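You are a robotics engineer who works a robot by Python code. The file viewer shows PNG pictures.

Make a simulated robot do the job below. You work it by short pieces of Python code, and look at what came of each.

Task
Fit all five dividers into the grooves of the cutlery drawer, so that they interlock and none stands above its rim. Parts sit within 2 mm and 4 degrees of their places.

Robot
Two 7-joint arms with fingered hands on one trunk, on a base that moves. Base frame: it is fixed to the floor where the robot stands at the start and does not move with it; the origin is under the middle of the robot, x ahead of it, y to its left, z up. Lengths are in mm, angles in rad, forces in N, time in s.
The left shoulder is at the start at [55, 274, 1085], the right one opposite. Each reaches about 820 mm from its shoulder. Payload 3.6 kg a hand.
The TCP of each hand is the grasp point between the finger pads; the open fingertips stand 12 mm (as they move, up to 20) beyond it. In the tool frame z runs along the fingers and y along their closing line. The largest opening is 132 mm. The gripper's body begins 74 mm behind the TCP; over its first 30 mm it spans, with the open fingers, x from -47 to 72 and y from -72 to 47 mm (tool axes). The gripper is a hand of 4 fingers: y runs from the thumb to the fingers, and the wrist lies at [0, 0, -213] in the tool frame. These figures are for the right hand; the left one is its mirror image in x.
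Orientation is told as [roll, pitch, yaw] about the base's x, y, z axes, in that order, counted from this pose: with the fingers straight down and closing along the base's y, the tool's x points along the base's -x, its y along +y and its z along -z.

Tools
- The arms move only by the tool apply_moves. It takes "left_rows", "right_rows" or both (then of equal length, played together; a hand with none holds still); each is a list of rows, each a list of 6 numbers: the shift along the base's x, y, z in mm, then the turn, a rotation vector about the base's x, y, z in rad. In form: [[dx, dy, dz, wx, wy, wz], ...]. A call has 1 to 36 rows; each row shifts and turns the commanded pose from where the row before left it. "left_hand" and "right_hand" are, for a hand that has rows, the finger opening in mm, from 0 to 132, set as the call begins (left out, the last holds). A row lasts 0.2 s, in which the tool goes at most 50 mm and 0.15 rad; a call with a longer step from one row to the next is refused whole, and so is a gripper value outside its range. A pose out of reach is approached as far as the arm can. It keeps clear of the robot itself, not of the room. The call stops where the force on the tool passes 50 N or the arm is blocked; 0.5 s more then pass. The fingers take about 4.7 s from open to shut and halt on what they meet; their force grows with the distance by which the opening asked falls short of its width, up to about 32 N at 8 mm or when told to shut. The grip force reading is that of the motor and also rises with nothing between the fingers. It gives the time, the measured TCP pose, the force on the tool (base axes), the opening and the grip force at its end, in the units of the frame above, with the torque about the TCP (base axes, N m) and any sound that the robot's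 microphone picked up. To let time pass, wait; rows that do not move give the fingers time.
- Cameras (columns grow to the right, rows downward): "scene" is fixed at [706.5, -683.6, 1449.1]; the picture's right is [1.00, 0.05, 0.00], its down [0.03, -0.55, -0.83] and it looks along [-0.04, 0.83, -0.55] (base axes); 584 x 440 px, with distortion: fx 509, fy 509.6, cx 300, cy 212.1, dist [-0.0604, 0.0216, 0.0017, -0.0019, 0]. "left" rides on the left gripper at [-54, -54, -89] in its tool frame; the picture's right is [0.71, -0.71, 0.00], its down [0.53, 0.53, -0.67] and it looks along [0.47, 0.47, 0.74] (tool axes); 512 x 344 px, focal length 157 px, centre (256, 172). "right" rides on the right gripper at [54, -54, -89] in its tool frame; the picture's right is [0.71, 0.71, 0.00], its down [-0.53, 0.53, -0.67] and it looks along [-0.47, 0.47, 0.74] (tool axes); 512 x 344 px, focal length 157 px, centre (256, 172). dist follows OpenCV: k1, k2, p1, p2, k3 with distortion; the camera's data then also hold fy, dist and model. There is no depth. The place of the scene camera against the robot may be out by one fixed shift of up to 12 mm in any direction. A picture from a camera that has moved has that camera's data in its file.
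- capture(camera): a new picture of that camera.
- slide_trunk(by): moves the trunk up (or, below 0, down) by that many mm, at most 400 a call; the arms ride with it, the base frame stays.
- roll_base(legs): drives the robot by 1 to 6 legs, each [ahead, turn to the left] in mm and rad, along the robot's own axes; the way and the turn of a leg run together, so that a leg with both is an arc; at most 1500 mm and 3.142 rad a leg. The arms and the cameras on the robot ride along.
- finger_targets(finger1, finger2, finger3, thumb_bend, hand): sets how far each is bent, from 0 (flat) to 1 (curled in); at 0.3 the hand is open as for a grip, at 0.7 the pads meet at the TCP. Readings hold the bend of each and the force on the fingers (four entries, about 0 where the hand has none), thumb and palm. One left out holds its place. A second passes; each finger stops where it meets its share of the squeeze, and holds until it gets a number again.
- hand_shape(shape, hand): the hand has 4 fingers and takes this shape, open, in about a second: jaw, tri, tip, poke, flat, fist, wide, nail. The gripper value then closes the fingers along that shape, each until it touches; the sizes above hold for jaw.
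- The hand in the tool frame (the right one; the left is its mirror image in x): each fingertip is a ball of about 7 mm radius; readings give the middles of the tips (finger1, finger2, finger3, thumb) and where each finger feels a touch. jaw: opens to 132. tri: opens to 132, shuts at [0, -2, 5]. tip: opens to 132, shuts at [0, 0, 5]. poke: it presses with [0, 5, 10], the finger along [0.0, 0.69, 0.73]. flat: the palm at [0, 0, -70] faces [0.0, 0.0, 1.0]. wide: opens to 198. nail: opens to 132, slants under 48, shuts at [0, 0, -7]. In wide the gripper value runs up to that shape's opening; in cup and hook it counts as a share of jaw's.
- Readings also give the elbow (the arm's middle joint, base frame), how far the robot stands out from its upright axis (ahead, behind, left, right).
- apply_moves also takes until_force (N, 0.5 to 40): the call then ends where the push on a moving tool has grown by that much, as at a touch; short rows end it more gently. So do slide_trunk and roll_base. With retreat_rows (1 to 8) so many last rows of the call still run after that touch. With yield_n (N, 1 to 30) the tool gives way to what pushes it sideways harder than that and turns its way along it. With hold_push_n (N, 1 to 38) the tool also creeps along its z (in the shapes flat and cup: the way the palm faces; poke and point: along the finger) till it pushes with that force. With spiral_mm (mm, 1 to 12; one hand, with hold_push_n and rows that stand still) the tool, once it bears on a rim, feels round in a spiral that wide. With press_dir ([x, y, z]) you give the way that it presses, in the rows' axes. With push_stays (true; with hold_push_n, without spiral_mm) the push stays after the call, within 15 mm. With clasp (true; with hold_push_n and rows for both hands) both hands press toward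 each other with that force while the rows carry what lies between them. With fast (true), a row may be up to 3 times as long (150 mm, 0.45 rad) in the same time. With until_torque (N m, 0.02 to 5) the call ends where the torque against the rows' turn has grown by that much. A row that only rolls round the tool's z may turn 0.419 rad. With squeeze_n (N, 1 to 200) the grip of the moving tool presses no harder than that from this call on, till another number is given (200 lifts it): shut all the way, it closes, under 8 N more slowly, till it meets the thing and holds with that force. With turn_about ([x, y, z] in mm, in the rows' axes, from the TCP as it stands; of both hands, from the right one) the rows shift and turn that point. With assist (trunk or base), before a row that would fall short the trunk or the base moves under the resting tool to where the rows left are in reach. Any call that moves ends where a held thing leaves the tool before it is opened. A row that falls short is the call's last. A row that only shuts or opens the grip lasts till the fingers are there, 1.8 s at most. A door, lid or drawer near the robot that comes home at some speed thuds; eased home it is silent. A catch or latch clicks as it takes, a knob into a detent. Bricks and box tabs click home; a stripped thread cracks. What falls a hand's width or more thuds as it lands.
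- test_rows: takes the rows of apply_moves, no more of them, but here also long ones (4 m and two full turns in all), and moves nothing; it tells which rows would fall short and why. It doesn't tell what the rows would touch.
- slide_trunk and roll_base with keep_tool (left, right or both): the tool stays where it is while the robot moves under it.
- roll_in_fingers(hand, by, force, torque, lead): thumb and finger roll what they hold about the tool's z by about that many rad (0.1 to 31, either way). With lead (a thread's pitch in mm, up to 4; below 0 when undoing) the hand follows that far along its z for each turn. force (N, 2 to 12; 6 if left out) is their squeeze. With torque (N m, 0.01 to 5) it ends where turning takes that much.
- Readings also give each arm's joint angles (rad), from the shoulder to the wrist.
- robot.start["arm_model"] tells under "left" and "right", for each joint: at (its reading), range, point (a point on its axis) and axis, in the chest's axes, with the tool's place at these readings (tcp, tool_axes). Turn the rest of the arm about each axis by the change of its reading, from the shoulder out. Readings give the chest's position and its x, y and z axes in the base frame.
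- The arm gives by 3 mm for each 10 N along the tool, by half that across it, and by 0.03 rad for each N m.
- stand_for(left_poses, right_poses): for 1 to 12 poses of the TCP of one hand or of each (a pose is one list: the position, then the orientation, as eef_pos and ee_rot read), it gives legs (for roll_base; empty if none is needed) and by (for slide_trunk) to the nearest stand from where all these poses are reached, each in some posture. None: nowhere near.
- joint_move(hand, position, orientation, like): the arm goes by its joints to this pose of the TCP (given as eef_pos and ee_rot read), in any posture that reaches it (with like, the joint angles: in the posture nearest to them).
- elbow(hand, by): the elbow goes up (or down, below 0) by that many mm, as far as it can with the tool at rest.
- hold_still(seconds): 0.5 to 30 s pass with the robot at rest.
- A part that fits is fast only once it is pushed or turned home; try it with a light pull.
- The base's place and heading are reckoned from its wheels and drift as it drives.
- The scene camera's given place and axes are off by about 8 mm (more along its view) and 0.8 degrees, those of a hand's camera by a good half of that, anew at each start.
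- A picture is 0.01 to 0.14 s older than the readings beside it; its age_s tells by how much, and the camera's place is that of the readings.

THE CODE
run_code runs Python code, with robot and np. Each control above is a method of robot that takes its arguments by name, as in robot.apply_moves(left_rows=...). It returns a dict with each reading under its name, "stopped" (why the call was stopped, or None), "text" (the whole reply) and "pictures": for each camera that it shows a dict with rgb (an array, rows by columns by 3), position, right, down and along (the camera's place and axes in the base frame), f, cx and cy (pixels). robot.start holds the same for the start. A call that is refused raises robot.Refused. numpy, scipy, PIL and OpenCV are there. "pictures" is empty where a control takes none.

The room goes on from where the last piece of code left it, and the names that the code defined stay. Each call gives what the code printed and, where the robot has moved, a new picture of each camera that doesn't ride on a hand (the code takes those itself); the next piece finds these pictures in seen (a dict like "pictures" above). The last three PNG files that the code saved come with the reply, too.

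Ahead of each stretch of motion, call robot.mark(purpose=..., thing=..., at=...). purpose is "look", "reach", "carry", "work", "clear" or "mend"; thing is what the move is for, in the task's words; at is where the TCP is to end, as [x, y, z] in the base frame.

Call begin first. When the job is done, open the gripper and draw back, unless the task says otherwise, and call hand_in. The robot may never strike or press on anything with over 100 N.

Request:
begin()

```text
The code runs in /workdir/runs/start0.
time_s: 0.0
left_eef_pos: [498.2, 125.9, 1159.6]
left_ee_rot: [0.0, 0.002, 0.0]
left_wrist_force: [-0.5, -0.5, -0.4]
left_wrist_torque: [0.03, 0.01, -0.02]
left_width: 131.7
left_gripper_force: 0.1
left_shape: jaw
left_bend: [0.3, 0.3, 0.3, 0.3]
left_finger forces: [0.0, 0.1, 0.0, 0.0, 0.0, 0.0]
left_fingertips: [[-72.8, -0.2, 5.1], [0.6, 73.8, 5.5], [72.3, -0.5, 5.7], [0.1, -73.2, 5.0]]
left_joint angles: [2.08, 0.684, -1.187, 1.044, -1.218, 2.011, -0.644]
left_elbow: [323.3, 313.9, 1242.5]
right_eef_pos: [427.8, -244.9, 1069.0]
right_ee_rot: [0.001, 0.004, -0.001]
right_wrist_force: [0.1, 0.8, 0.0]
right_wrist_torque: [-0.01, -0.01, -0.02]
right_width: 132.3
right_gripper_force: 0.0
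right_shape: jaw
right_bend: [0.3, 0.3, 0.3, 0.3]
right_finger forces: [0.0, 0.0, 0.0, 0.0, 0.0, 0.0]
right_fingertips: [[71.8, 0.4, 4.8], [0.0, 73.0, 5.5], [-72.4, 0.6, 5.4], [-0.1, -72.7, 5.7]]
right_joint angles: [1.632, 1.103, -0.845, 1.768, -1.243, 2.011, 2.705]
right_elbow: [293.0, -467.0, 1151.6]
trunk travel left (down, up): [-335.0, 341.0]
robot x, y, heading: [2.7, 1.5, -0.002]
stands out: [580.0, 250.0, 386.0, 539.0]
chest position: [15.1, 0.6, 1057.8]
chest axes: [[0.9973, 0.0, -0.0728], [0.0, 1.0, 0.0], [0.0728, 0.0, 0.9973]]
at 0 s; pictures: scene
```

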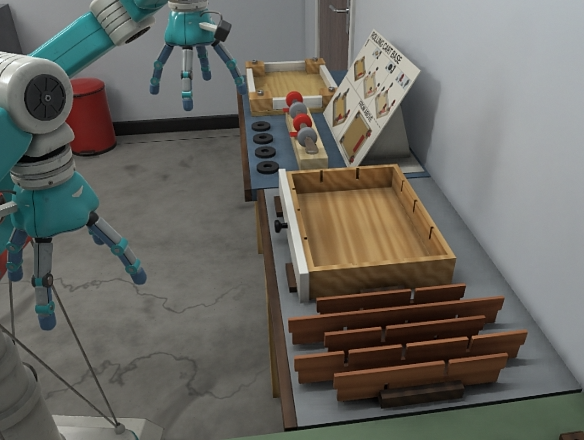

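```python
from PIL import Image
import cv2, json
print(robot.start.keys())
print(robot.start['arm_model'])
p=robot.start['pictures']['scene']
print({k:v for k,v in p.items() if k!='rgb'})
im=Image.fromarray(p['rgb'])
im.crop((250,140,560,430)).resize((1240,1160),Image.LANCZOS).save('a.png')
L=robot.capture(camera='left')['pictures']['left']; R=robot.capture(camera='right')['pictures']['right']
Image.fromarray(L['rgb']).resize((1024,688),Image.LANCZOS).save('l.png')
Image.fromarray(R['rgb']).resize((1024,688),Image.LANCZOS).save('r.png')
print({k:v for k,v in L.items() if k!='rgb'});print({k:v for k,v in R.items() if k!='rgb'})
```

```text
dict_keys(['stopped', 'text', 'time_s', 'left_eef_pos', 'left_ee_rot', 'left_wrist_force', 'left_wrist_torque', 'left_width', 'left_gripper_force', 'left_shape', 'left_bend', 'left_finger forces', 'left_fingertips', 'left_joint angles', 'left_elbow', 'right_eef_pos', 'right_ee_rot', 'right_wrist_force', 'right_wrist_torque', 'right_width', 'right_gripper_force', 'right_shape', 'right_bend', 'right_finger forces', 'right_fingertips', 'right_joint angles', 'right_elbow', 'trunk travel left (down, up)', 'robot x, y, heading', 'stands out', 'chest position', 'chest axes', 'pictures', 'arm_model'])
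{'left': {'at': [2.08113, 0.68365, -1.18665, 1.04318, -1.21894, 2.01079, -0.64333], 'range': [[-1.15192, 2.96706], [-0.40143, 2.56563], [-2.56563, 2.56563], [0.03491, 2.51327], [-2.86234, 2.86234], [-2.00713, 2.00713], [-3.00197, 3.00197]], 'point': [[18.8, 214.6, 1.4], [36.3, 273.8, 30.0], [112.0, 294.7, 81.0], [292.1, 315.4, 206.3], [357.7, 268.5, 259.6], [457.6, 126.8, 350.5], [461.7, 126.7, 295.7]], 'axis': [[0.0003, -0.9553, -0.2955], [-0.4894, -0.2578, 0.8331], [-0.8086, -0.2237, -0.5442], [0.5762, -0.1133, -0.8094], [-0.5103, 0.7238, -0.4645], [0.7979, 0.5999, 0.0583], [-0.0729, 0.0001, 0.9973]], 'slides': [False, False, False, False, False, False, False], 'tcp': [473.2, 126.7, 138.2], 'tool_axes': [[-0.9973, -0.0001, -0.0729], [-0.0001, 1.0, -0.0001], [0.0729, -0.0001, -0.9973]]}, 'right': {'at': [1.63153, 1.10357, -0.84387, 1.76872, -1.24233, 2.01027, 2.70561], 'range': [[-1.15192, 2.96706], [-0.40143, 2.56563], [-2.56563, 2.56563], [0.03491, 2.51327], [-2.86234, 2.86234], [-2.00713, 2.00713], [-3.00197, 3.00197]], 'point': [[18.8, -214.6, 1.4], [38.8, -276.3, 21.8], [103.7, -339.5, 45.6], [269.4, -466.5, 115.9], [324.3, -406.2, 167.8], [392.9, -245.6, 256.3], [396.9, -245.6, 201.5]], 'axis': [[-0.0003, -0.9553, 0.2955], [0.0616, -0.295, -0.9535], [0.6925, -0.6753, 0.2537], [-0.5237, -0.2288, 0.8206], [0.3502, 0.8203, 0.4522], [-0.904, 0.4223, -0.066], [0.0728, 0.0, -0.9973]], 'slides': [False, False, False, False, False, False, False], 'tcp': [408.4, -245.6, 44.0], 'tool_axes': [[-0.9973, 0.0001, -0.0728], [0.0001, 1.0, 0.0], [0.0728, 0.0, -0.9973]]}}
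{'position': array([ 706.5, -683.6, 1449.1]), 'right': array([0.9989, 0.0471, 0.    ]), 'down': array([ 0.026 , -0.5519, -0.8335]), 'along': array([-0.0392,  0.8326, -0.5525]), 'f': 509.0, 'cx': 300.0, 'cy': 212.1, 'fy': 509.6, 'dist': array([-0.0604,  0.0216,  0.0017, -0.0019,  0.    ]), 'model': 'radial', 'age_s': 0.095}
{'position': array([ 553.4,   74.9, 1248.2]), 'right': array([-7.081e-01, -7.062e-01, -1.000e-04]), 'down': array([-0.5252,  0.5265,  0.6685]), 'along': array([-0.472 ,  0.4734, -0.7438]), 'f': 157.1, 'cx': 256.0, 'cy': 172.0, 'age_s': 0.084}
{'position': array([ 374.5, -299.6, 1157.8]), 'right': array([-7.063e-01,  7.079e-01,  4.000e-04]), 'down': array([0.5268, 0.5252, 0.6683]), 'along': array([ 0.4729,  0.4722, -0.7439]), 'f': 157.1, 'cx': 256.0, 'cy': 172.0, 'age_s': 0.106}
at 0 s; pictures: a.png, l.png, r.png
```

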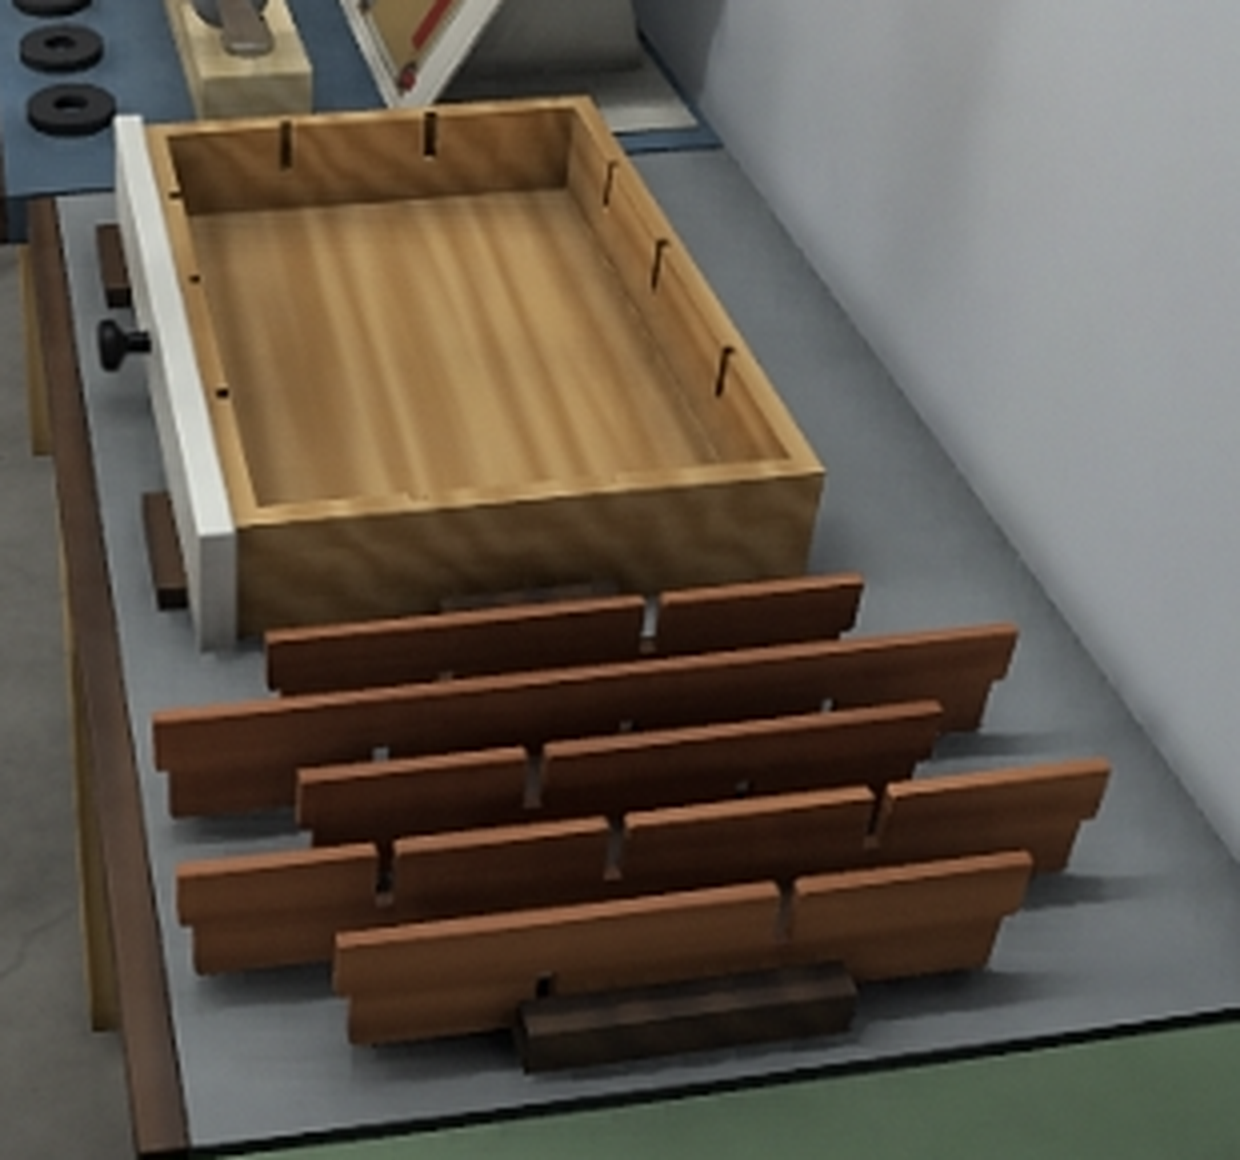

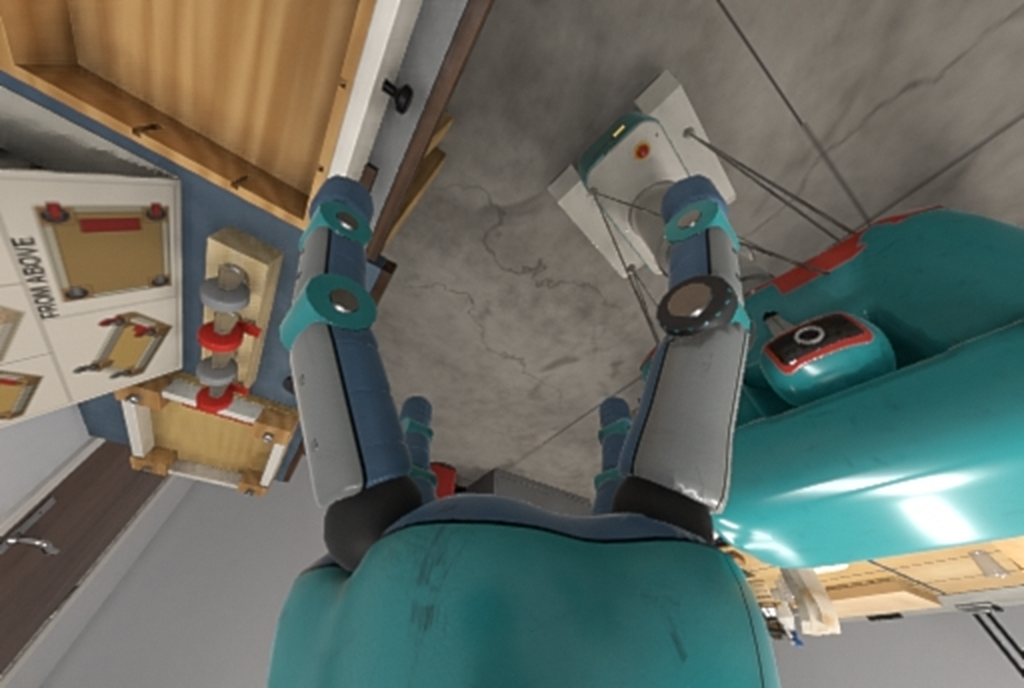

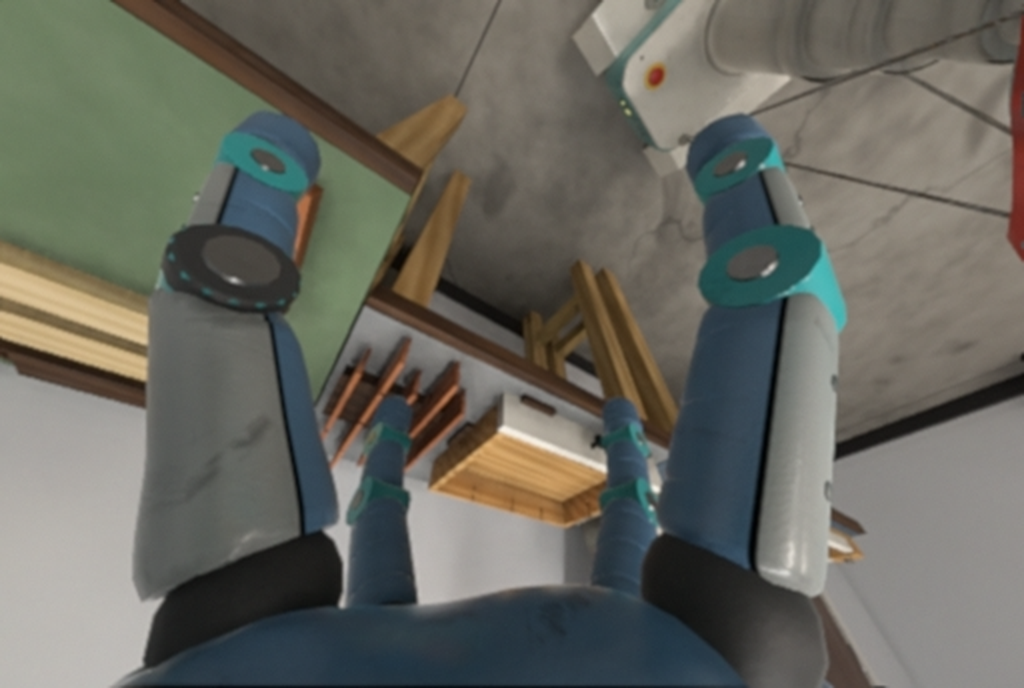

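```python
def cap(cam,n=1):
    ps=[robot.capture(camera=cam)['pictures'][cam] for i in range(n)]
    p=dict(ps[-1]); p['rgb']=np.mean([q['rgb'].astype(np.float32) for q in ps],0)
    return p
def Rcam(p): return np.array([p['right'],p['down'],p['along']])
def KD(p):
    K=np.array([[p['f'],0,p['cx']],[0,p.get('fy',p['f']),p['cy']],[0,0,1.]])
    return K,np.array(p.get('dist',np.zeros(5)),float)
def proj(p,P):
    P=np.atleast_2d(np.array(P,float)); q=(P-p['position'])@Rcam(p).T
    K,D=KD(p); x=q[:,0]/q[:,2]; y=q[:,1]/q[:,2]; r2=x*x+y*y
    rad=1+D[0]*r2+D[1]*r2**2+D[4]*r2**3
    xd=x*rad+2*D[2]*x*y+D[3]*(r2+2*x*x); yd=y*rad+D[2]*(r2+2*y*y)+2*D[3]*x*y
    return np.c_[K[0,0]*xd+K[0,2],K[1,1]*yd+K[1,2]]
def ray(p,u,v):
    K,D=KD(p); xy=cv2.undistortPoints(np.array([[[u,v]]],float),K,D)[0,0]
    d=np.array([xy[0],xy[1],1.])@Rcam(p); return d/np.linalg.norm(d)
def onz(p,u,v,z):
    d=ray(p,u,v); return p['position']+d*(z-p['position'][2])/d[2]
def tri(obs):
    A=np.zeros((3,3));b=np.zeros(3)
    for p,u,v in obs:
        d=ray(p,u,v);M=np.eye(3)-np.outer(d,d);A+=M;b+=M@p['position']
    X=np.linalg.solve(A,b)
    return X,[np.round(proj(p,X)[0]-[u,v],1) for p,u,v in obs]
from PIL import ImageDraw
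def zoom(p,box,s,name,pts=None,lines=None,gamma=1.0,grid=10):
    a=np.clip(255*(np.clip(p['rgb'],0,255)/255.)**gamma,0,255).astype(np.uint8)
    im=Image.fromarray(a).crop(box).resize(((box[2]-box[0])*s,(box[3]-box[1])*s),Image.BICUBIC)
    d=ImageDraw.Draw(im)
    f=lambda u,v:((u-box[0]+.5)*s,(v-box[1]+.5)*s)
    if grid:
        for u in range((box[0]//grid+1)*grid,box[2],grid):
            x,_=f(u,0); d.line([x,0,x,8],fill='yellow'); d.text((x-8,9),str(u),fill='yellow')
        for v in range((box[1]//grid+1)*grid,box[3],grid):
            _,y=f(0,v); d.line([0,y,8,y],fill='yellow'); d.text((10,y-5),str(v),fill='yellow')
    if pts is not None:
        for u,v in pts:
            x,y=f(u,v); d.ellipse([x-2,y-2,x+2,y+2],outline='cyan')
    if lines is not None:
        for l in lines:
            d.line([f(u,v) for u,v in l],fill=(0,255,0))
    im.save(name)
S0=cap('scene',12); L0=cap('left',8); R0=cap('right',8)
zoom(S0,(270,155,470,310),7,'a.png',gamma=.8)
zoom(S0,(280,275,410,415),9,'b.png',gamma=.7)
zoom(S0,(405,275,535,415),9,'c.png',gamma=.7)
```

```text
at 0 s; pictures: a.png, b.png, c.png
```

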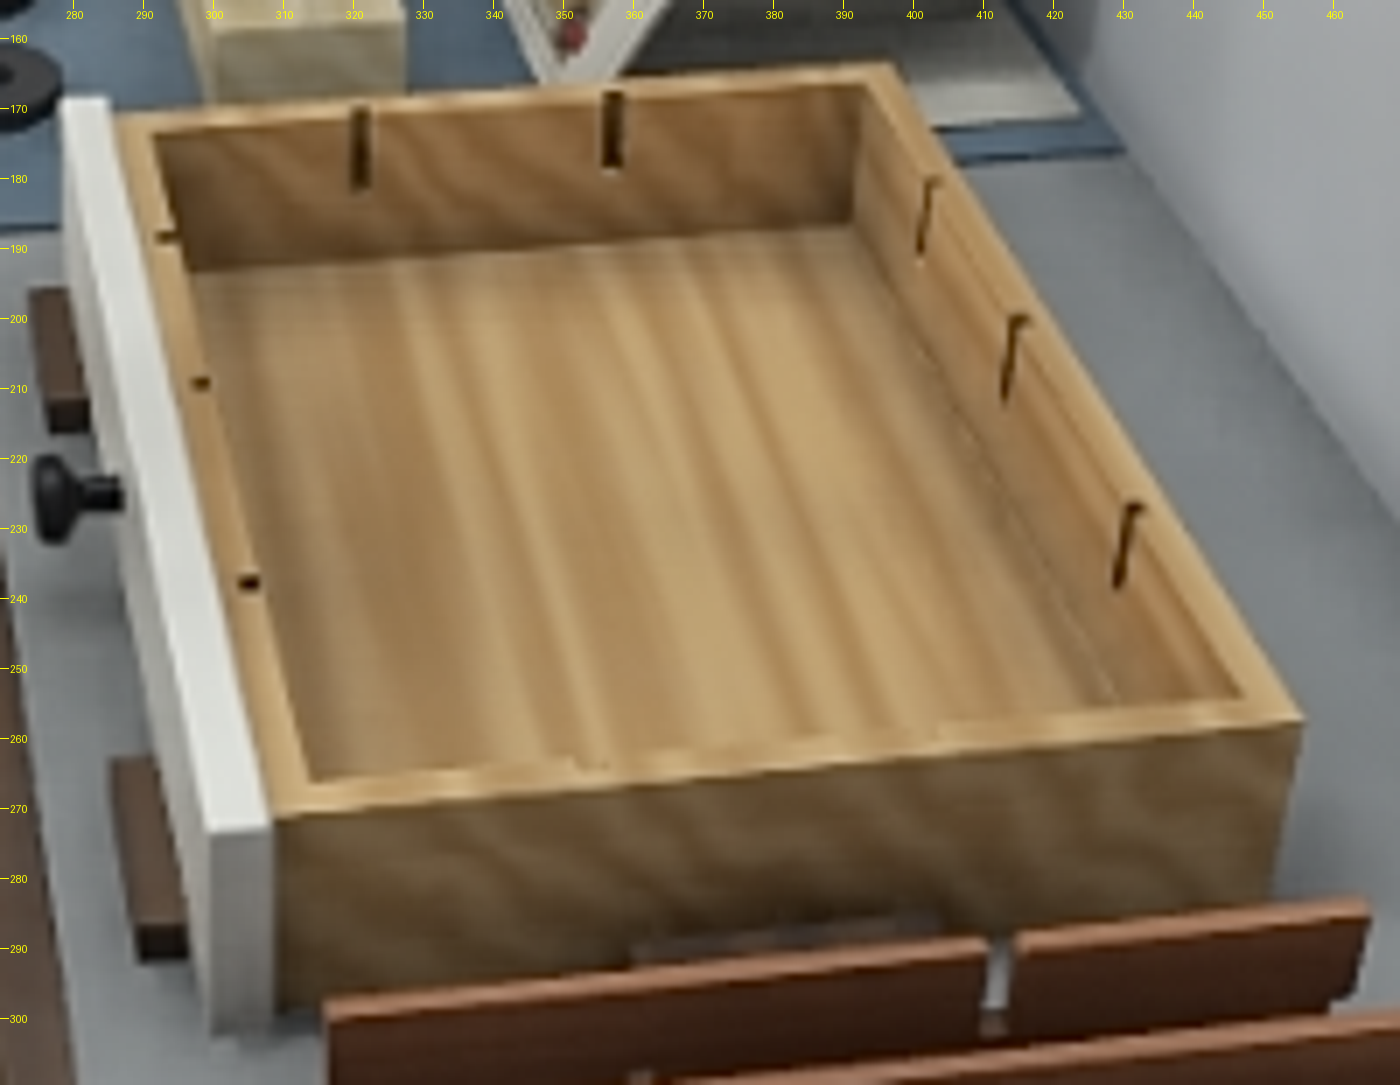

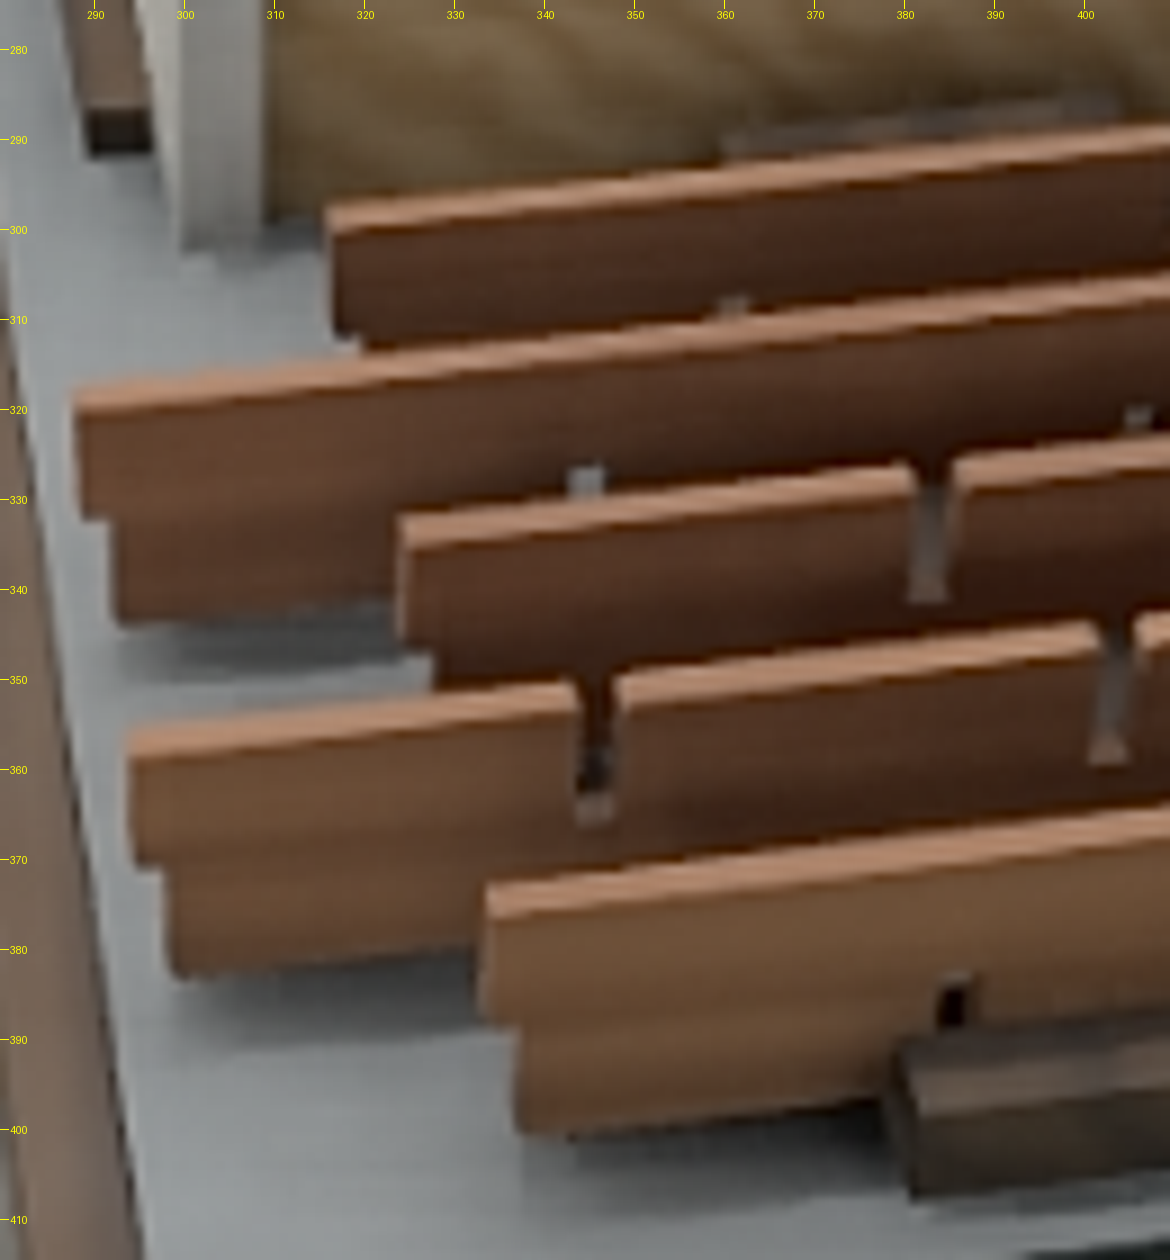

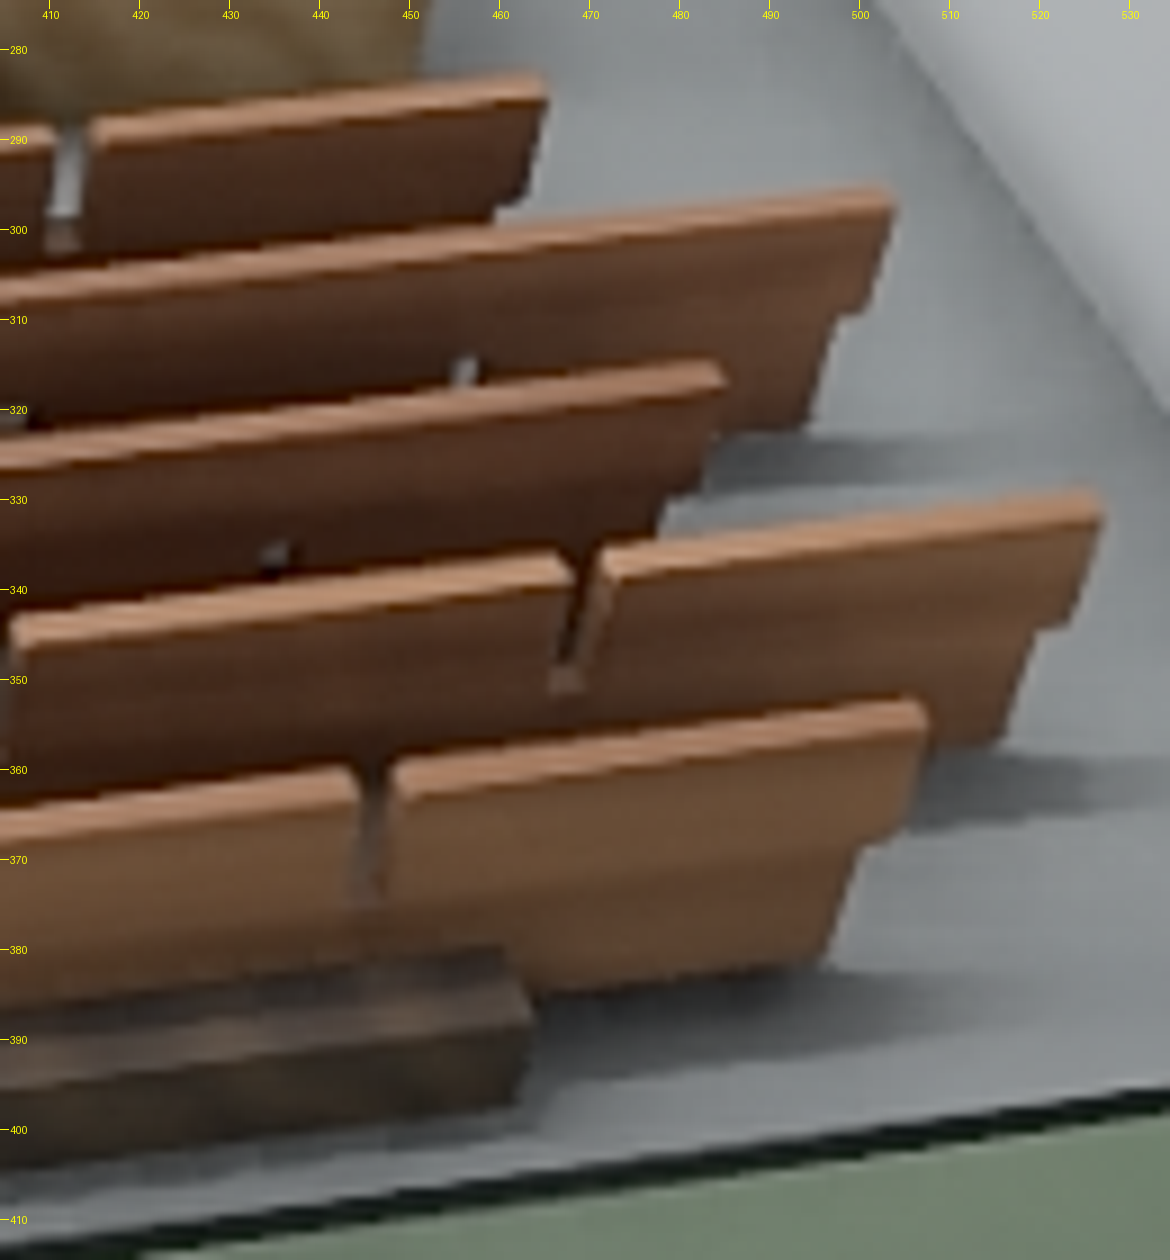

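```python
zoom(L0,(0,0,220,140),6,'a.png',gamma=.8)
zoom(R0,(150,150,340,275),7,'b.png',gamma=.8)
```

```text
at 0 s; pictures: a.png, b.png
```

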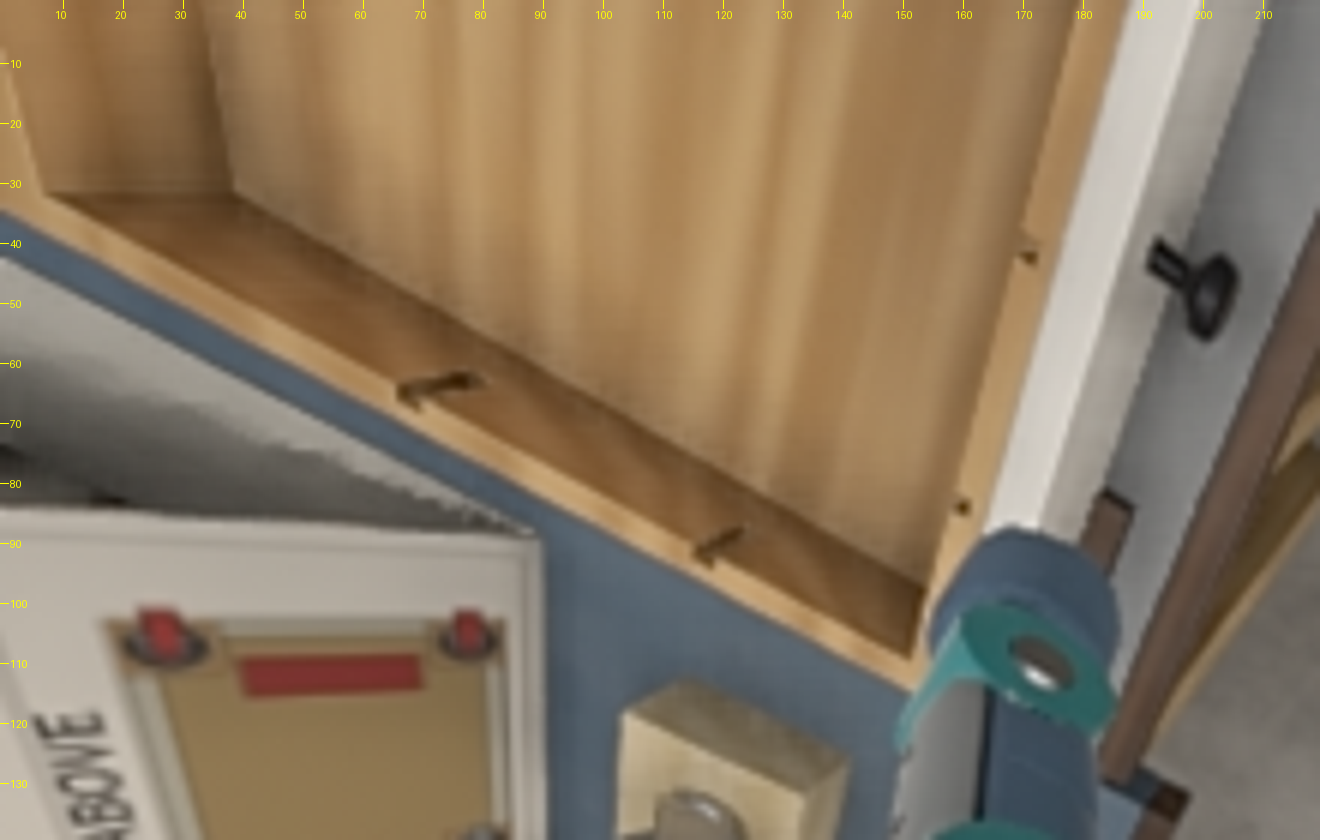

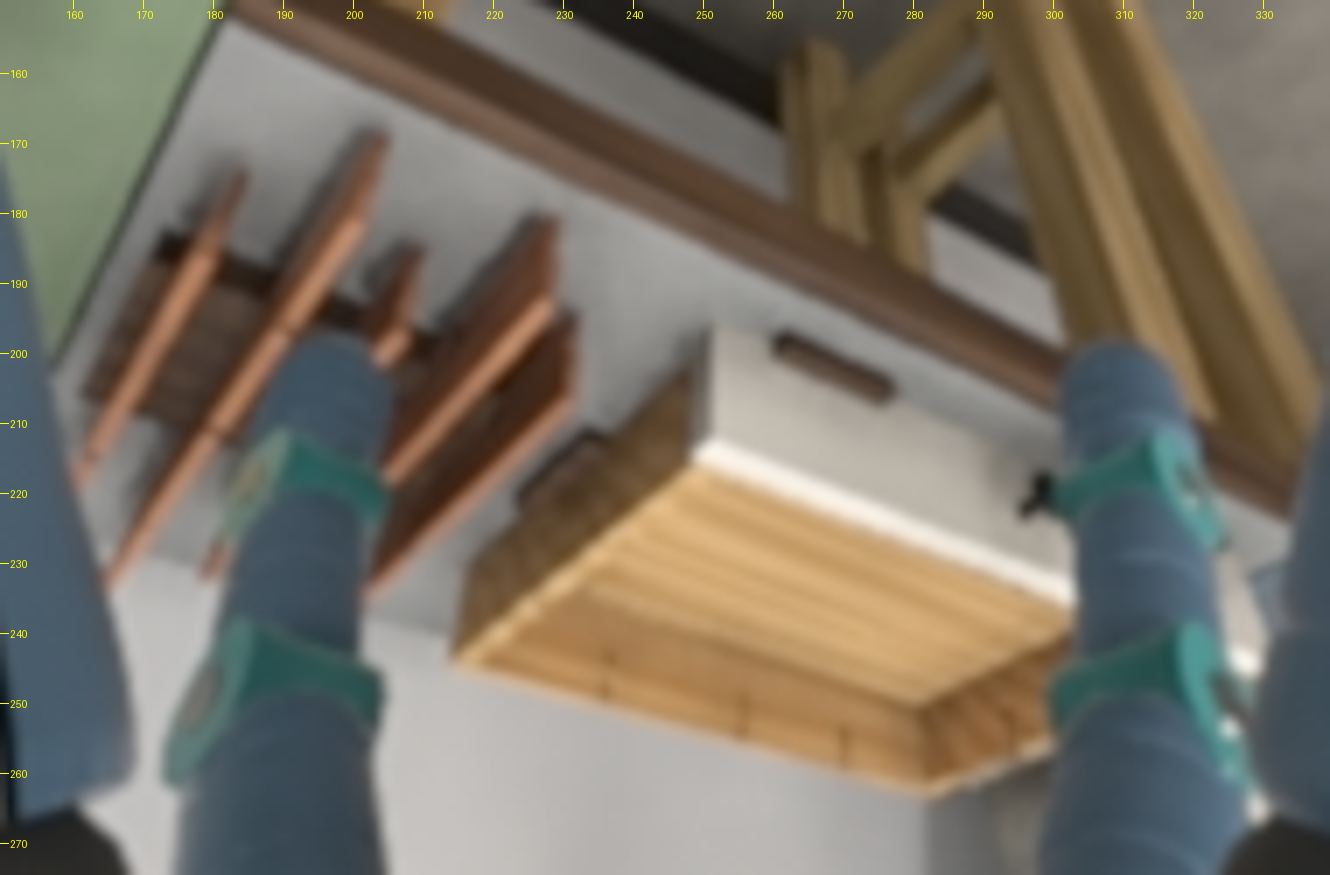

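```python
np.set_printoptions(precision=3,suppress=True,linewidth=160)
def A_(x,y): return (270+x/7-.5,155+y/7-.5)
def L_(x,y): return (x/6-.5,y/6-.5)
def R_(x,y): return (150+x/7-.5,150+y/7-.5)
def B_(x,y): return (280+x/9-.5,275+y/9-.5)
def C_(x,y): return (405+x/9-.5,275+y/9-.5)
T={'inner far back top':[(S0,*A_(866,82)),(L0,*L_(46,193))],
'inner far back floor':[(S0,*A_(852,224)),(L0,*L_(237,192)),(R0,*R_(918,707))],
'inner far front top':[(S0,*A_(152,134)),(L0,*L_(912,660))],
'groove f3':[(S0,*A_(166,237)),(L0,*L_(963,507))],
'groove f2':[(S0,*A_(200,384)),(L0,*L_(1029,257))],
'outer near back':[(S0,*A_(1306,719)),(R0,*R_(448,661))],
'outer far back':[(S0,*A_(890,63)),(R0,*R_(932,800))],
'white near top':[(S0,*A_(207,832)),(R0,*R_(708,438))],
'white near bot':[(S0,*A_(211,1036)),(R0,*R_(716,325))],
'd2 front':[(S0,*B_(74,402)),(R0,*R_(548,303))],
'd4 front':[(S0,*B_(128,746)),(R0,*R_(355,222))],
'd5 front':[(S0,*B_(488,902)),(R0,*R_(208,256))],
'd1 front':[(S0,*B_(326,220)),(R0,*R_(570,400))],
}
for k,o in T.items(): print(k,*tri(o))
```

```text
inner far back top [876.823 398.04  866.365] [array([-1. ,  1.3]), array([-3.8, -0.6])]
inner far back floor [874.936 386.38  821.524] [array([-1.1, -0.4]), array([-7.6, -5.1]), array([ 0.9, -1.2])]
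inner far front top [634.69  354.028 866.101] [array([-1. ,  0.5]), array([-1.3, -0.3])]
groove f3 [643.056 283.583 868.287] [array([-1.3,  0.6]), array([-1.7, -0.6])]
groove f2 [657.837 199.642 868.04 ] [array([-1.4,  0.6]), array([-2., -1.])]
outer near back [951.581  34.553 881.121] [array([-0. ,  1.8]), array([0.3, 0.8])]
outer far back [884.821 392.761 883.087] [array([-0.1, -1. ]), array([-0.3, -0.5])]
white near top [673.827 -23.457 886.228] [array([0. , 0.2]), array([0. , 0.1])]
white near bot [675.023 -20.412 818.981] [array([ 0.2, -1. ]), array([-0.2, -0.5])]
d2 front [ 661.075 -122.016  877.368] [array([-0. ,  0.1]), array([0. , 0.1])]
d4 front [ 674.45  -198.851  878.684] [array([-0.3,  0.8]), array([0.1, 0.4])]
d5 front [ 730.791 -226.933  877.794] [array([-0.5,  1.4]), array([0.2, 0.7])]
d1 front [703.298 -76.76  878.695] [array([-0. ,  0.3]), array([0. , 0.1])]
at 0 s; pictures: none, as the robot has not moved
```

```python
zr=875
D={'in far front':A_(152,134),'in far back':A_(866,82),'in near back':A_(1243,698),'in near front':A_(310,781),
'out near back':A_(1306,719),'out near front':A_(272,819),'out far back':A_(890,63),
'f1':A_(249,583),'f2':A_(200,384),'f3':A_(166,237),'b1':A_(1135,508),'b2':A_(1019,320),'b3':A_(933,182),
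'far1':A_(361,112),'far2':A_(613,94),'near1':A_(592,765),'near2':A_(922,735)}
P={k:onz(S0,*v,zr) for k,v in D.items()}
c=np.mean([P[k] for k in list(D)[:4]],0)
ex=(P['in far back']-P['in far front'])+(P['in near back']-P['in near front']); ex/=np.linalg.norm(ex)
ey=(P['in far back']-P['in near back'])+(P['in far front']-P['in near front']); ey/=np.linalg.norm(ey)
print(c,np.arctan2(ex[1],ex[0]),np.arctan2(-ey[0],ey[1]))
for k in P: print(k,P[k],np.linalg.lstsq(np.c_[ex,ey],P[k]-c,rcond=None)[0])
DV={1:[B_(326,219),C_(546,88),[C_(72,134)]],
2:[B_(74,402),C_(894,200),[]],
3:[B_(400,531),C_(722,373),[B_(932,476)]],
4:[B_(128,746),C_(1100,503),[B_(595,692),B_(1116,632),C_(584,565)]],
5:[B_(488,902),C_(923,713),[C_(372,778)]]}
for k,(a,b,s) in DV.items():
    a=onz(S0,*a,873);b=onz(S0,*b,873);m=(a+b)/2;d=(b-a);l=np.linalg.norm(d);d/=l
    print(k,a,b,m,l,np.arctan2(d[1],d[0]),[(onz(S0,*q,873)-m)@d for q in s])
    n=np.array([-d[1],d[0],0]);m0=m-3*n
    def onpl(q):
        r=ray(S0,*q);X=S0['position']+r*((m0-S0['position'])@n)/(r@n);return np.array([(X-m)@d,X[2]])
    ex_={1:[B_(734,300),B_(333,336),C_(528,203),C_(62,253)],2:[B_(587,465),B_(1138,406),C_(465,356),B_(82,520),B_(110,519),B_(116,629),C_(865,313),C_(838,317),C_(808,429)],3:[C_(274,542),B_(927,603)],4:[B_(133,868),B_(163,868),B_(171,980),B_(593,825),B_(1107,765),C_(566,694),C_(1070,627),C_(1038,632),C_(1003,745)],5:[B_(955,974),B_(487,1025),B_(517,1025),B_(520,1137),C_(898,841),C_(860,850),C_(826,962)]}
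    print('    ',[onpl(q) for q in ex_[k]])
```

```text
[788.564 199.033 875.   ] 0.18964058210544835 0.1839115764575503
in far front [638.011 340.708 875.   ] [-122.108  167.518]
in far back [877.485 388.695 875.   ] [122.108 169.502]
in near back [940.644  55.631 875.   ] [ 123.292 -169.502]
in near front [698.118  11.099 875.   ] [-123.292 -167.518]
out near back [955.433  47.525 875.   ] [ 136.349 -180.251]
out near front [689.062  -4.042 875.   ] [-134.964 -180.681]
out far back [887.204 402.853 875.   ] [134.252 181.575]
f1 [679.527  94.01  875.   ] [-126.407  -82.588]
f2 [661.323 191.558 875.   ] [-126.465   16.645]
f3 [646.45  275.028 875.   ] [-125.822  101.423]
b1 [926.703 140.838 875.   ] [125.169 -83.193]
b2 [907.984 238.858 875.   ] [124.691  16.6  ]
b3 [891.979 321.716 875.   ] [124.109 100.99 ]
far1 [706.597 358.984 875.   ] [-51.334 172.538]
far2 [791.162 375.717 875.   ] [ 34.866 173.03 ]
near1 [769.34  20.67 875.  ] [ -51.519 -171.544]
near2 [854.63   36.549 875.   ] [  35.238 -172.028]
1 [703.333 -69.739 873.   ] [956.679 -23.406 873.   ] [830.006 -46.572 873.   ] 257.54753184015465 0.1808837345202152 [np.float64(35.425079362740995)]
     [array([-51.771, 845.522]), array([-127.463,  846.456]), array([128.992, 846.441]), array([ 35.936, 845.872])]
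2 [ 660.766 -117.427  873.   ] [1014.676  -51.86   873.   ] [837.721 -84.644 873.   ] 359.9324302364269 0.1831865471905939 []
     [array([-88.698, 847.579]), array([ 13.207, 847.674]), array([ 99.68 , 847.872]), array([-179.243,  846.908]), array([-174.288,  846.439]), array([-173.447,  818.111]), array([178.837, 847.516]), array([173.479, 847.255]), array([174.265, 817.894])]
3 [ 717.422 -144.694  873.   ] [971.441 -97.596 873.   ] [ 844.431 -121.145  873.   ] 258.348539000962 0.1833314536852961 [np.float64(-37.217086045731776)]
     [array([ 49.516, 846.255]), array([-36.052, 844.317])]
4 [ 674.47  -192.552  873.   ] [1029.123 -126.346  873.   ] [ 851.797 -159.449  873.   ] 360.77945904106946 0.18455175540978377 [np.float64(-104.21649501566594), np.float64(-16.72763508481879), np.float64(86.48350031505899)]
     [array([-180.117,  846.916]), array([-175.205,  846.081]), array([-173.914,  817.448]), array([-103.769,  844.554]), array([-15.931, 844.428]), array([ 87.685, 844.445]), array([180.649, 845.533]), array([174.685, 845.277]), array([175.749, 816.018])]
5 [ 731.715 -220.645  873.   ] [ 985.246 -173.71   873.   ] [ 858.48  -197.178  873.   ] 257.83878927831233 0.18305326602799174 [np.float64(34.824678180660996)]
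     [array([-52.661, 845.611]), array([-128.614,  846.986]), array([-123.778,  846.096]), array([-122.027,  817.388]), array([129.983, 845.021]), array([123.486, 843.962]), array([124.284, 815.181])]
at 0 s; pictures: none, as the robot has not moved
```

```python
from scipy.spatial.transform import Rotation as Rot
from scipy.optimize import least_squares
print('grey table edge',onz(S0,257,190,815),onz(S0,283,429,815))
print('green edge',onz(R0,425/2,170/2,815),onz(R0,185/2,0,815),onz(R0,378/2,285/2,815))
print('base corners',onz(L0,548/2,190/2,100),onz(L0,668/2,70/2,100),onz(L0,610/2,122/2,150))
print('wall',onz(S0,430,176,815),onz(S0,583,390,815))
AM=robot.start['arm_model']['left']
def fk(q,all_=False):
    R=np.eye(3);t=np.zeros(3);pts=[]
    for i in range(7):
        a=np.array(AM['axis'][i]);a/=np.linalg.norm(a);p=np.array(AM['point'][i])
        pts.append(R@p+t)
        Ri=Rot.from_rotvec(a*(q[i]-AM['at'][i])).as_matrix()
        t=t+R@(p-Ri@p);R=R@Ri
    P=R@np.array(AM['tcp'])+t;A=R@np.array(AM['tool_axes']).T
    return (P,A,pts) if all_ else (P,A)
R0t=np.diag([-1.,1,-1])
def Rz(a): return Rot.from_rotvec([0,0,a]).as_matrix()
chp=np.array([15.1,0.,1057.8]);chA=np.array(robot.start['chest axes']).T
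lo,hi=np.array(AM['range']).T
def ik(pos,yaw,base,q0):
    Rb=Rz(base[2]);p=chA.T@(Rb.T@(np.array(pos)-[base[0],base[1],0])-chp);A=chA.T@Rb.T@Rz(yaw)@R0t
    def f(q):
        P,B=fk(q);return np.r_[P-p,200*Rot.from_matrix(B@A.T).as_rotvec(),0.5*((q-(lo+hi)/2)/(hi-lo)*2)[:6]**2]
    r=least_squares(f,np.clip(q0,lo+.01,hi-.01),bounds=(lo,hi));return r.x,np.abs(r.fun[:6]).max(),Rb@(chA@fk(r.x,1)[2][3]+chp)+[base[0],base[1],0]
y0=.184
G=[([852,-159,865],y0),([738,190,865],y0-np.pi/2),([830,-47,865],y0),([858,-197,865],y0),([804,114,865],y0),([769,302,865],y0),([823,205,865],y0+np.pi/2),([823,205,960],y0),([858,-197,960],y0)]
for s,th in [(200,-.8),(230,-.7),(180,-.9)]:
    Rr=s/abs(th);base=(Rr*np.sin(-th),-Rr*(1-np.cos(th)),th);print(base,Rz(th)@[55,274,0]+[base[0],base[1],0])
    for g in G: print('  ',g,*ik(*g,base,np.array(AM['at'])))
print(robot.stand_for(left_poses=[list(g[0])+[0,0,g[1]] for g in G])['text'])
```

```text
grey table edge [553.321 363.442 815.   ] [ 663.759 -269.63   815.   ]
green edge [ 490.418 -304.111  815.   ] [ 521.098 -494.585  815.   ] [ 640.678 -271.345  815.   ]
base corners [236.509 218.958 100.   ] [ 237.046 -216.183  100.   ] [262.836 -32.438 150.   ]
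wall [983.773 453.431 815.   ] [1109.314 -189.317  815.   ]
(np.float64(179.3390227248807), np.float64(-75.82332266320866), -0.8) [414.213  75.62    0.   ]
   ([852, -159, 865], 0.184) [ 1.506  1.283 -1.496  1.407 -1.364  1.397 -0.173] 0.0004029530644433708 [ 725.739   97.839 1121.823]
   ([738, 190, 865], -1.3867963267948966) [ 0.679  2.412 -1.301  2.137 -1.07   0.856 -2.349] 0.0009489941970173277 [ 537.362  298.698 1256.049]
   ([830, -47, 865], 0.184) [ 1.238  1.622 -1.261  1.738 -1.402  1.389 -0.196] 0.00032039610708360823 [ 697.97   206.319 1125.125]
   ([858, -197, 865], 0.184) [ 1.549  1.157 -1.534  1.258 -1.341  1.404 -0.195] 0.0004270899733259146 [ 726.151   57.457 1119.211]
   ([804, 114, 865], 0.184) [ 0.506  2.134 -0.888  1.917 -1.138  1.056 -0.573] 0.0004979191496659041 [ 608.411  282.499 1208.917]
   ([769, 302, 865], 0.184) [ 0.414  2.418 -1.413  1.814 -0.629  0.773 -1.42 ] 0.0005848642393857517 [ 551.576  277.615 1267.444]
   ([823, 205, 865], 1.7547963267948965) [ 0.52   2.229 -1.132  1.762 -0.951  0.97   0.616] 0.00046521180163949793 [ 588.567  287.127 1226.591]
   ([823, 205, 960], 0.184) [ 0.768  2.316 -1.108  1.702 -0.96   1.285 -0.953] 0.0005663535765165761 [ 557.946  301.554 1238.029]
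   ([858, -197, 960], 0.184) [ 1.746  1.18  -1.575  1.199 -1.254  1.565 -0.233] 0.000617657229507503 [ 716.124   55.304 1165.403]
(np.float64(211.67152580666993), np.float64(-77.26613846366807), -0.7) [430.253  96.869   0.   ]
   ([852, -159, 865], 0.184) [ 1.58   1.146 -1.541  1.425 -1.358  1.384 -0.113] 0.0003377880532072194 [ 741.678  104.477 1125.293]
   ([738, 190, 865], -1.3867963267948966) [ 0.714  2.336 -1.183  2.218 -1.177  0.924 -2.196] 0.0010519976994771696 [ 548.182  333.729 1242.591]
   ([830, -47, 865], 0.184) [ 1.392  1.495 -1.378  1.778 -1.416  1.387 -0.116] 0.0003760869199922161 [ 718.662  215.909 1126.025]
   ([858, -197, 865], 0.184) [ 1.612  1.018 -1.567  1.267 -1.331  1.392 -0.141] 0.0003704016018850272 [ 740.236   63.767 1122.3  ]
   ([804, 114, 865], 0.184) [ 0.339  2.014 -0.557  1.974 -1.248  1.164 -0.431] 0.00040358632344350553 [ 626.599  317.078 1183.29 ]
   ([769, 302, 865], 0.184) [ 0.554  2.392 -1.336  1.919 -0.87   0.832 -1.195] 0.0006535144541999216 [ 543.242  323.076 1257.864]
   ([823, 205, 865], 1.7547963267948965) [ 0.52   2.162 -0.974  1.852 -1.081  1.031  0.767] 0.00047161226075331797 [ 596.63   323.511 1214.028]
   ([823, 205, 960], 0.184) [ 0.755  2.244 -0.951  1.794 -1.024  1.324 -0.834] 0.000532858346446119 [ 569.129  332.544 1228.606]
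   ([858, -197, 960], 0.184) [ 1.796  1.042 -1.596  1.21  -1.228  1.544 -0.183] 0.000558883133730746 [ 729.089   62.268 1170.829]
(np.float64(156.6653819254967), np.float64(-75.67800634586712), -0.9) [405.486  51.56    0.   ]
   ([852, -159, 865], 0.184) [ 1.406  1.434 -1.426  1.427 -1.37   1.403 -0.213] 0.0004462123447979686 [ 715.604   92.886 1120.159]
   ([738, 190, 865], -1.3867963267948966) [ 0.569  2.492 -1.404  2.074 -0.889  0.754 -2.556] 0.0008547522835770353 [ 535.278  251.467 1275.201]
   ([830, -47, 865], 0.184) [ 0.958  1.758 -1.033  1.723 -1.369  1.369 -0.263] 0.0003765821446176664 [ 681.714  196.168 1129.961]
   ([858, -197, 865], 0.184) [ 1.47   1.313 -1.483  1.289 -1.352  1.409 -0.225] 0.00046567293839472584 [ 718.441   53.526 1117.877]
   ([804, 114, 865], 0.184) [ 0.569  2.241 -1.119  1.877 -1.024  0.968 -0.717] 0.000553866912923695 [ 595.867  247.17  1228.74 ]
   ([769, 302, 865], 0.184) [ 0.205  2.428 -1.5    1.726 -0.258  0.729 -1.748] 0.0006277756020836023 [ 572.46   219.855 1273.904]
   ([823, 205, 865], 1.7547963267948965) [ 0.462  2.298 -1.278  1.693 -0.767  0.896  0.432] 0.00045300495725086876 [ 587.187  243.845 1241.267]
   ([823, 205, 960], 0.184) [ 0.736  2.4   -1.259  1.631 -0.857  1.229 -1.09 ] 0.0006029216924616776 [ 550.936  265.188 1251.472]
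   ([858, -197, 960], 0.184) [ 1.686  1.337 -1.536  1.231 -1.281  1.584 -0.258] 0.000653788871670802 [ 709.552   51.308 1160.75 ]
legs: [[0.0, -0.464], [335.4, 0.0], [0.0, -0.059]]
by: 0.0
at 0 s; pictures: scene
```

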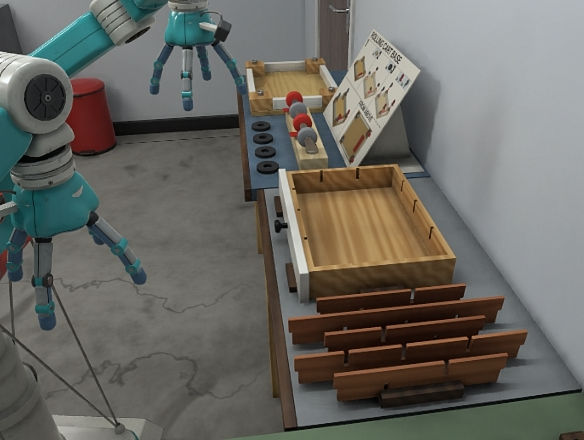

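```python
print('green leg foot',onz(R0,228,50,0),'grey leg',onz(R0,230,88,0),onz(R0,292,132,0))
robot.mark(purpose='reach',thing='long divider with slots on top',at=[852,-159,868])
r=robot.roll_base(legs=[[240,-0.6]])
print(r['text'])
r=robot.hand_shape(shape='tip',hand='left')
print(r['text'])
L1=cap('left',8);S1=cap('scene',8);r1=r
print({k:v for k,v in L1.items() if k!='rgb'})
zoom(L1,(0,0,512,344),3,'a.png',grid=20)
```

```text
green leg foot [ 548.391 -356.279    0.   ] grey leg [ 698.424 -221.569    0.   ] [598.617 334.671   0.   ]
time_s: 2.7
left_eef_pos: [715.8, -225.2, 1159.1]
left_ee_rot: [-0.002, 0.001, -0.596]
left_wrist_force: [0.3, 0.5, 0.2]
left_wrist_torque: [0.0, -0.01, -0.02]
left_width: 131.7
left_gripper_force: 0.0
left_shape: jaw
left_bend: [0.3, 0.3, 0.3, 0.3]
left_finger forces: [0.0, 0.0, 0.0, 0.1, 0.1, 0.0]
left_fingertips: [[-72.8, -0.2, 5.1], [0.6, 73.8, 5.5], [72.3, -0.5, 5.7], [0.1, -73.2, 5.0]]
left_joint angles: [2.082, 0.682, -1.187, 1.04, -1.218, 2.012, -0.644]
left_elbow: [676.0, 27.3, 1240.5]
right_eef_pos: [446.8, -493.0, 1069.3]
right_ee_rot: [0.0, 0.001, -0.598]
right_wrist_force: [0.7, -0.7, 0.0]
right_wrist_torque: [-0.03, 0.0, 0.0]
right_width: 132.3
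right_gripper_force: 0.1
right_shape: jaw
right_bend: [0.3, 0.3, 0.3, 0.3]
right_finger forces: [0.0, 0.0, 0.0, 0.0, 0.0, 0.0]
right_fingertips: [[71.8, 0.4, 4.8], [0.0, 73.0, 5.5], [-72.4, 0.6, 5.4], [-0.1, -72.7, 5.7]]
right_joint angles: [1.63, 1.105, -0.845, 1.766, -1.243, 2.011, 2.702]
right_elbow: [212.5, -598.8, 1153.4]
trunk travel left (down, up): [-335.0, 341.0]
robot x, y, heading: [234.9, -49.2, -0.594]
stands out: [580.0, 258.0, 385.0, 540.0]
chest position: [245.1, -59.5, 1056.9]
chest axes: [[0.8249, -0.5606, -0.073], [0.5621, 0.8271, 0.0003], [0.0602, -0.0412, 0.9973]]
time_s: 3.6
left_eef_pos: [715.9, -224.9, 1159.0]
left_ee_rot: [-0.002, 0.001, -0.596]
left_wrist_force: [-0.8, -0.1, -0.2]
left_wrist_torque: [0.01, -0.01, 0.0]
left_width: 131.7
left_gripper_force: 0.2
left_shape: tip
left_bend: [0.08, 0.3, 0.08, 0.21]
left_finger forces: [0.0, 0.1, 0.0, 0.0, 0.0, 0.0]
left_fingertips: [[-93.2, 0.6, -6.7], [0.6, 73.8, 5.5], [93.4, 0.6, -6.7], [0.1, -73.2, 5.0]]
left_joint angles: [2.082, 0.682, -1.187, 1.04, -1.218, 2.012, -0.644]
left_elbow: [676.0, 27.3, 1240.5]
right_eef_pos: [446.9, -492.7, 1069.4]
right_ee_rot: [0.0, 0.001, -0.598]
right_wrist_force: [-0.1, 0.8, -1.0]
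right_wrist_torque: [-0.03, -0.03, -0.01]
right_width: 132.3
right_gripper_force: 0.1
right_shape: jaw
right_bend: [0.3, 0.3, 0.3, 0.3]
right_finger forces: [0.0, 0.0, 0.0, 0.0, 0.1, 0.0]
right_fingertips: [[71.8, 0.4, 4.8], [0.0, 73.0, 5.5], [-72.4, 0.6, 5.4], [-0.1, -72.7, 5.7]]
right_joint angles: [1.63, 1.105, -0.845, 1.766, -1.243, 2.011, 2.702]
right_elbow: [212.5, -598.8, 1153.4]
trunk travel left (down, up): [-335.0, 341.0]
robot x, y, heading: [234.8, -49.2, -0.594]
stands out: [602.0, 260.0, 385.0, 540.0]
chest position: [245.1, -59.2, 1056.9]
chest axes: [[0.825, -0.5604, -0.0728], [0.5619, 0.8272, 0.0], [0.0602, -0.0409, 0.9973]]
{'position': array([ 728.7, -299.8, 1248.4]), 'right': array([-0.982, -0.187,  0.   ]), 'down': array([-0.139,  0.729,  0.67 ]), 'along': array([-0.126,  0.658, -0.742]), 'f': 157.1, 'cx': 256.0, 'cy': 172.0, 'age_s': 0.113}
at 4 s; pictures: scene, a.png
```

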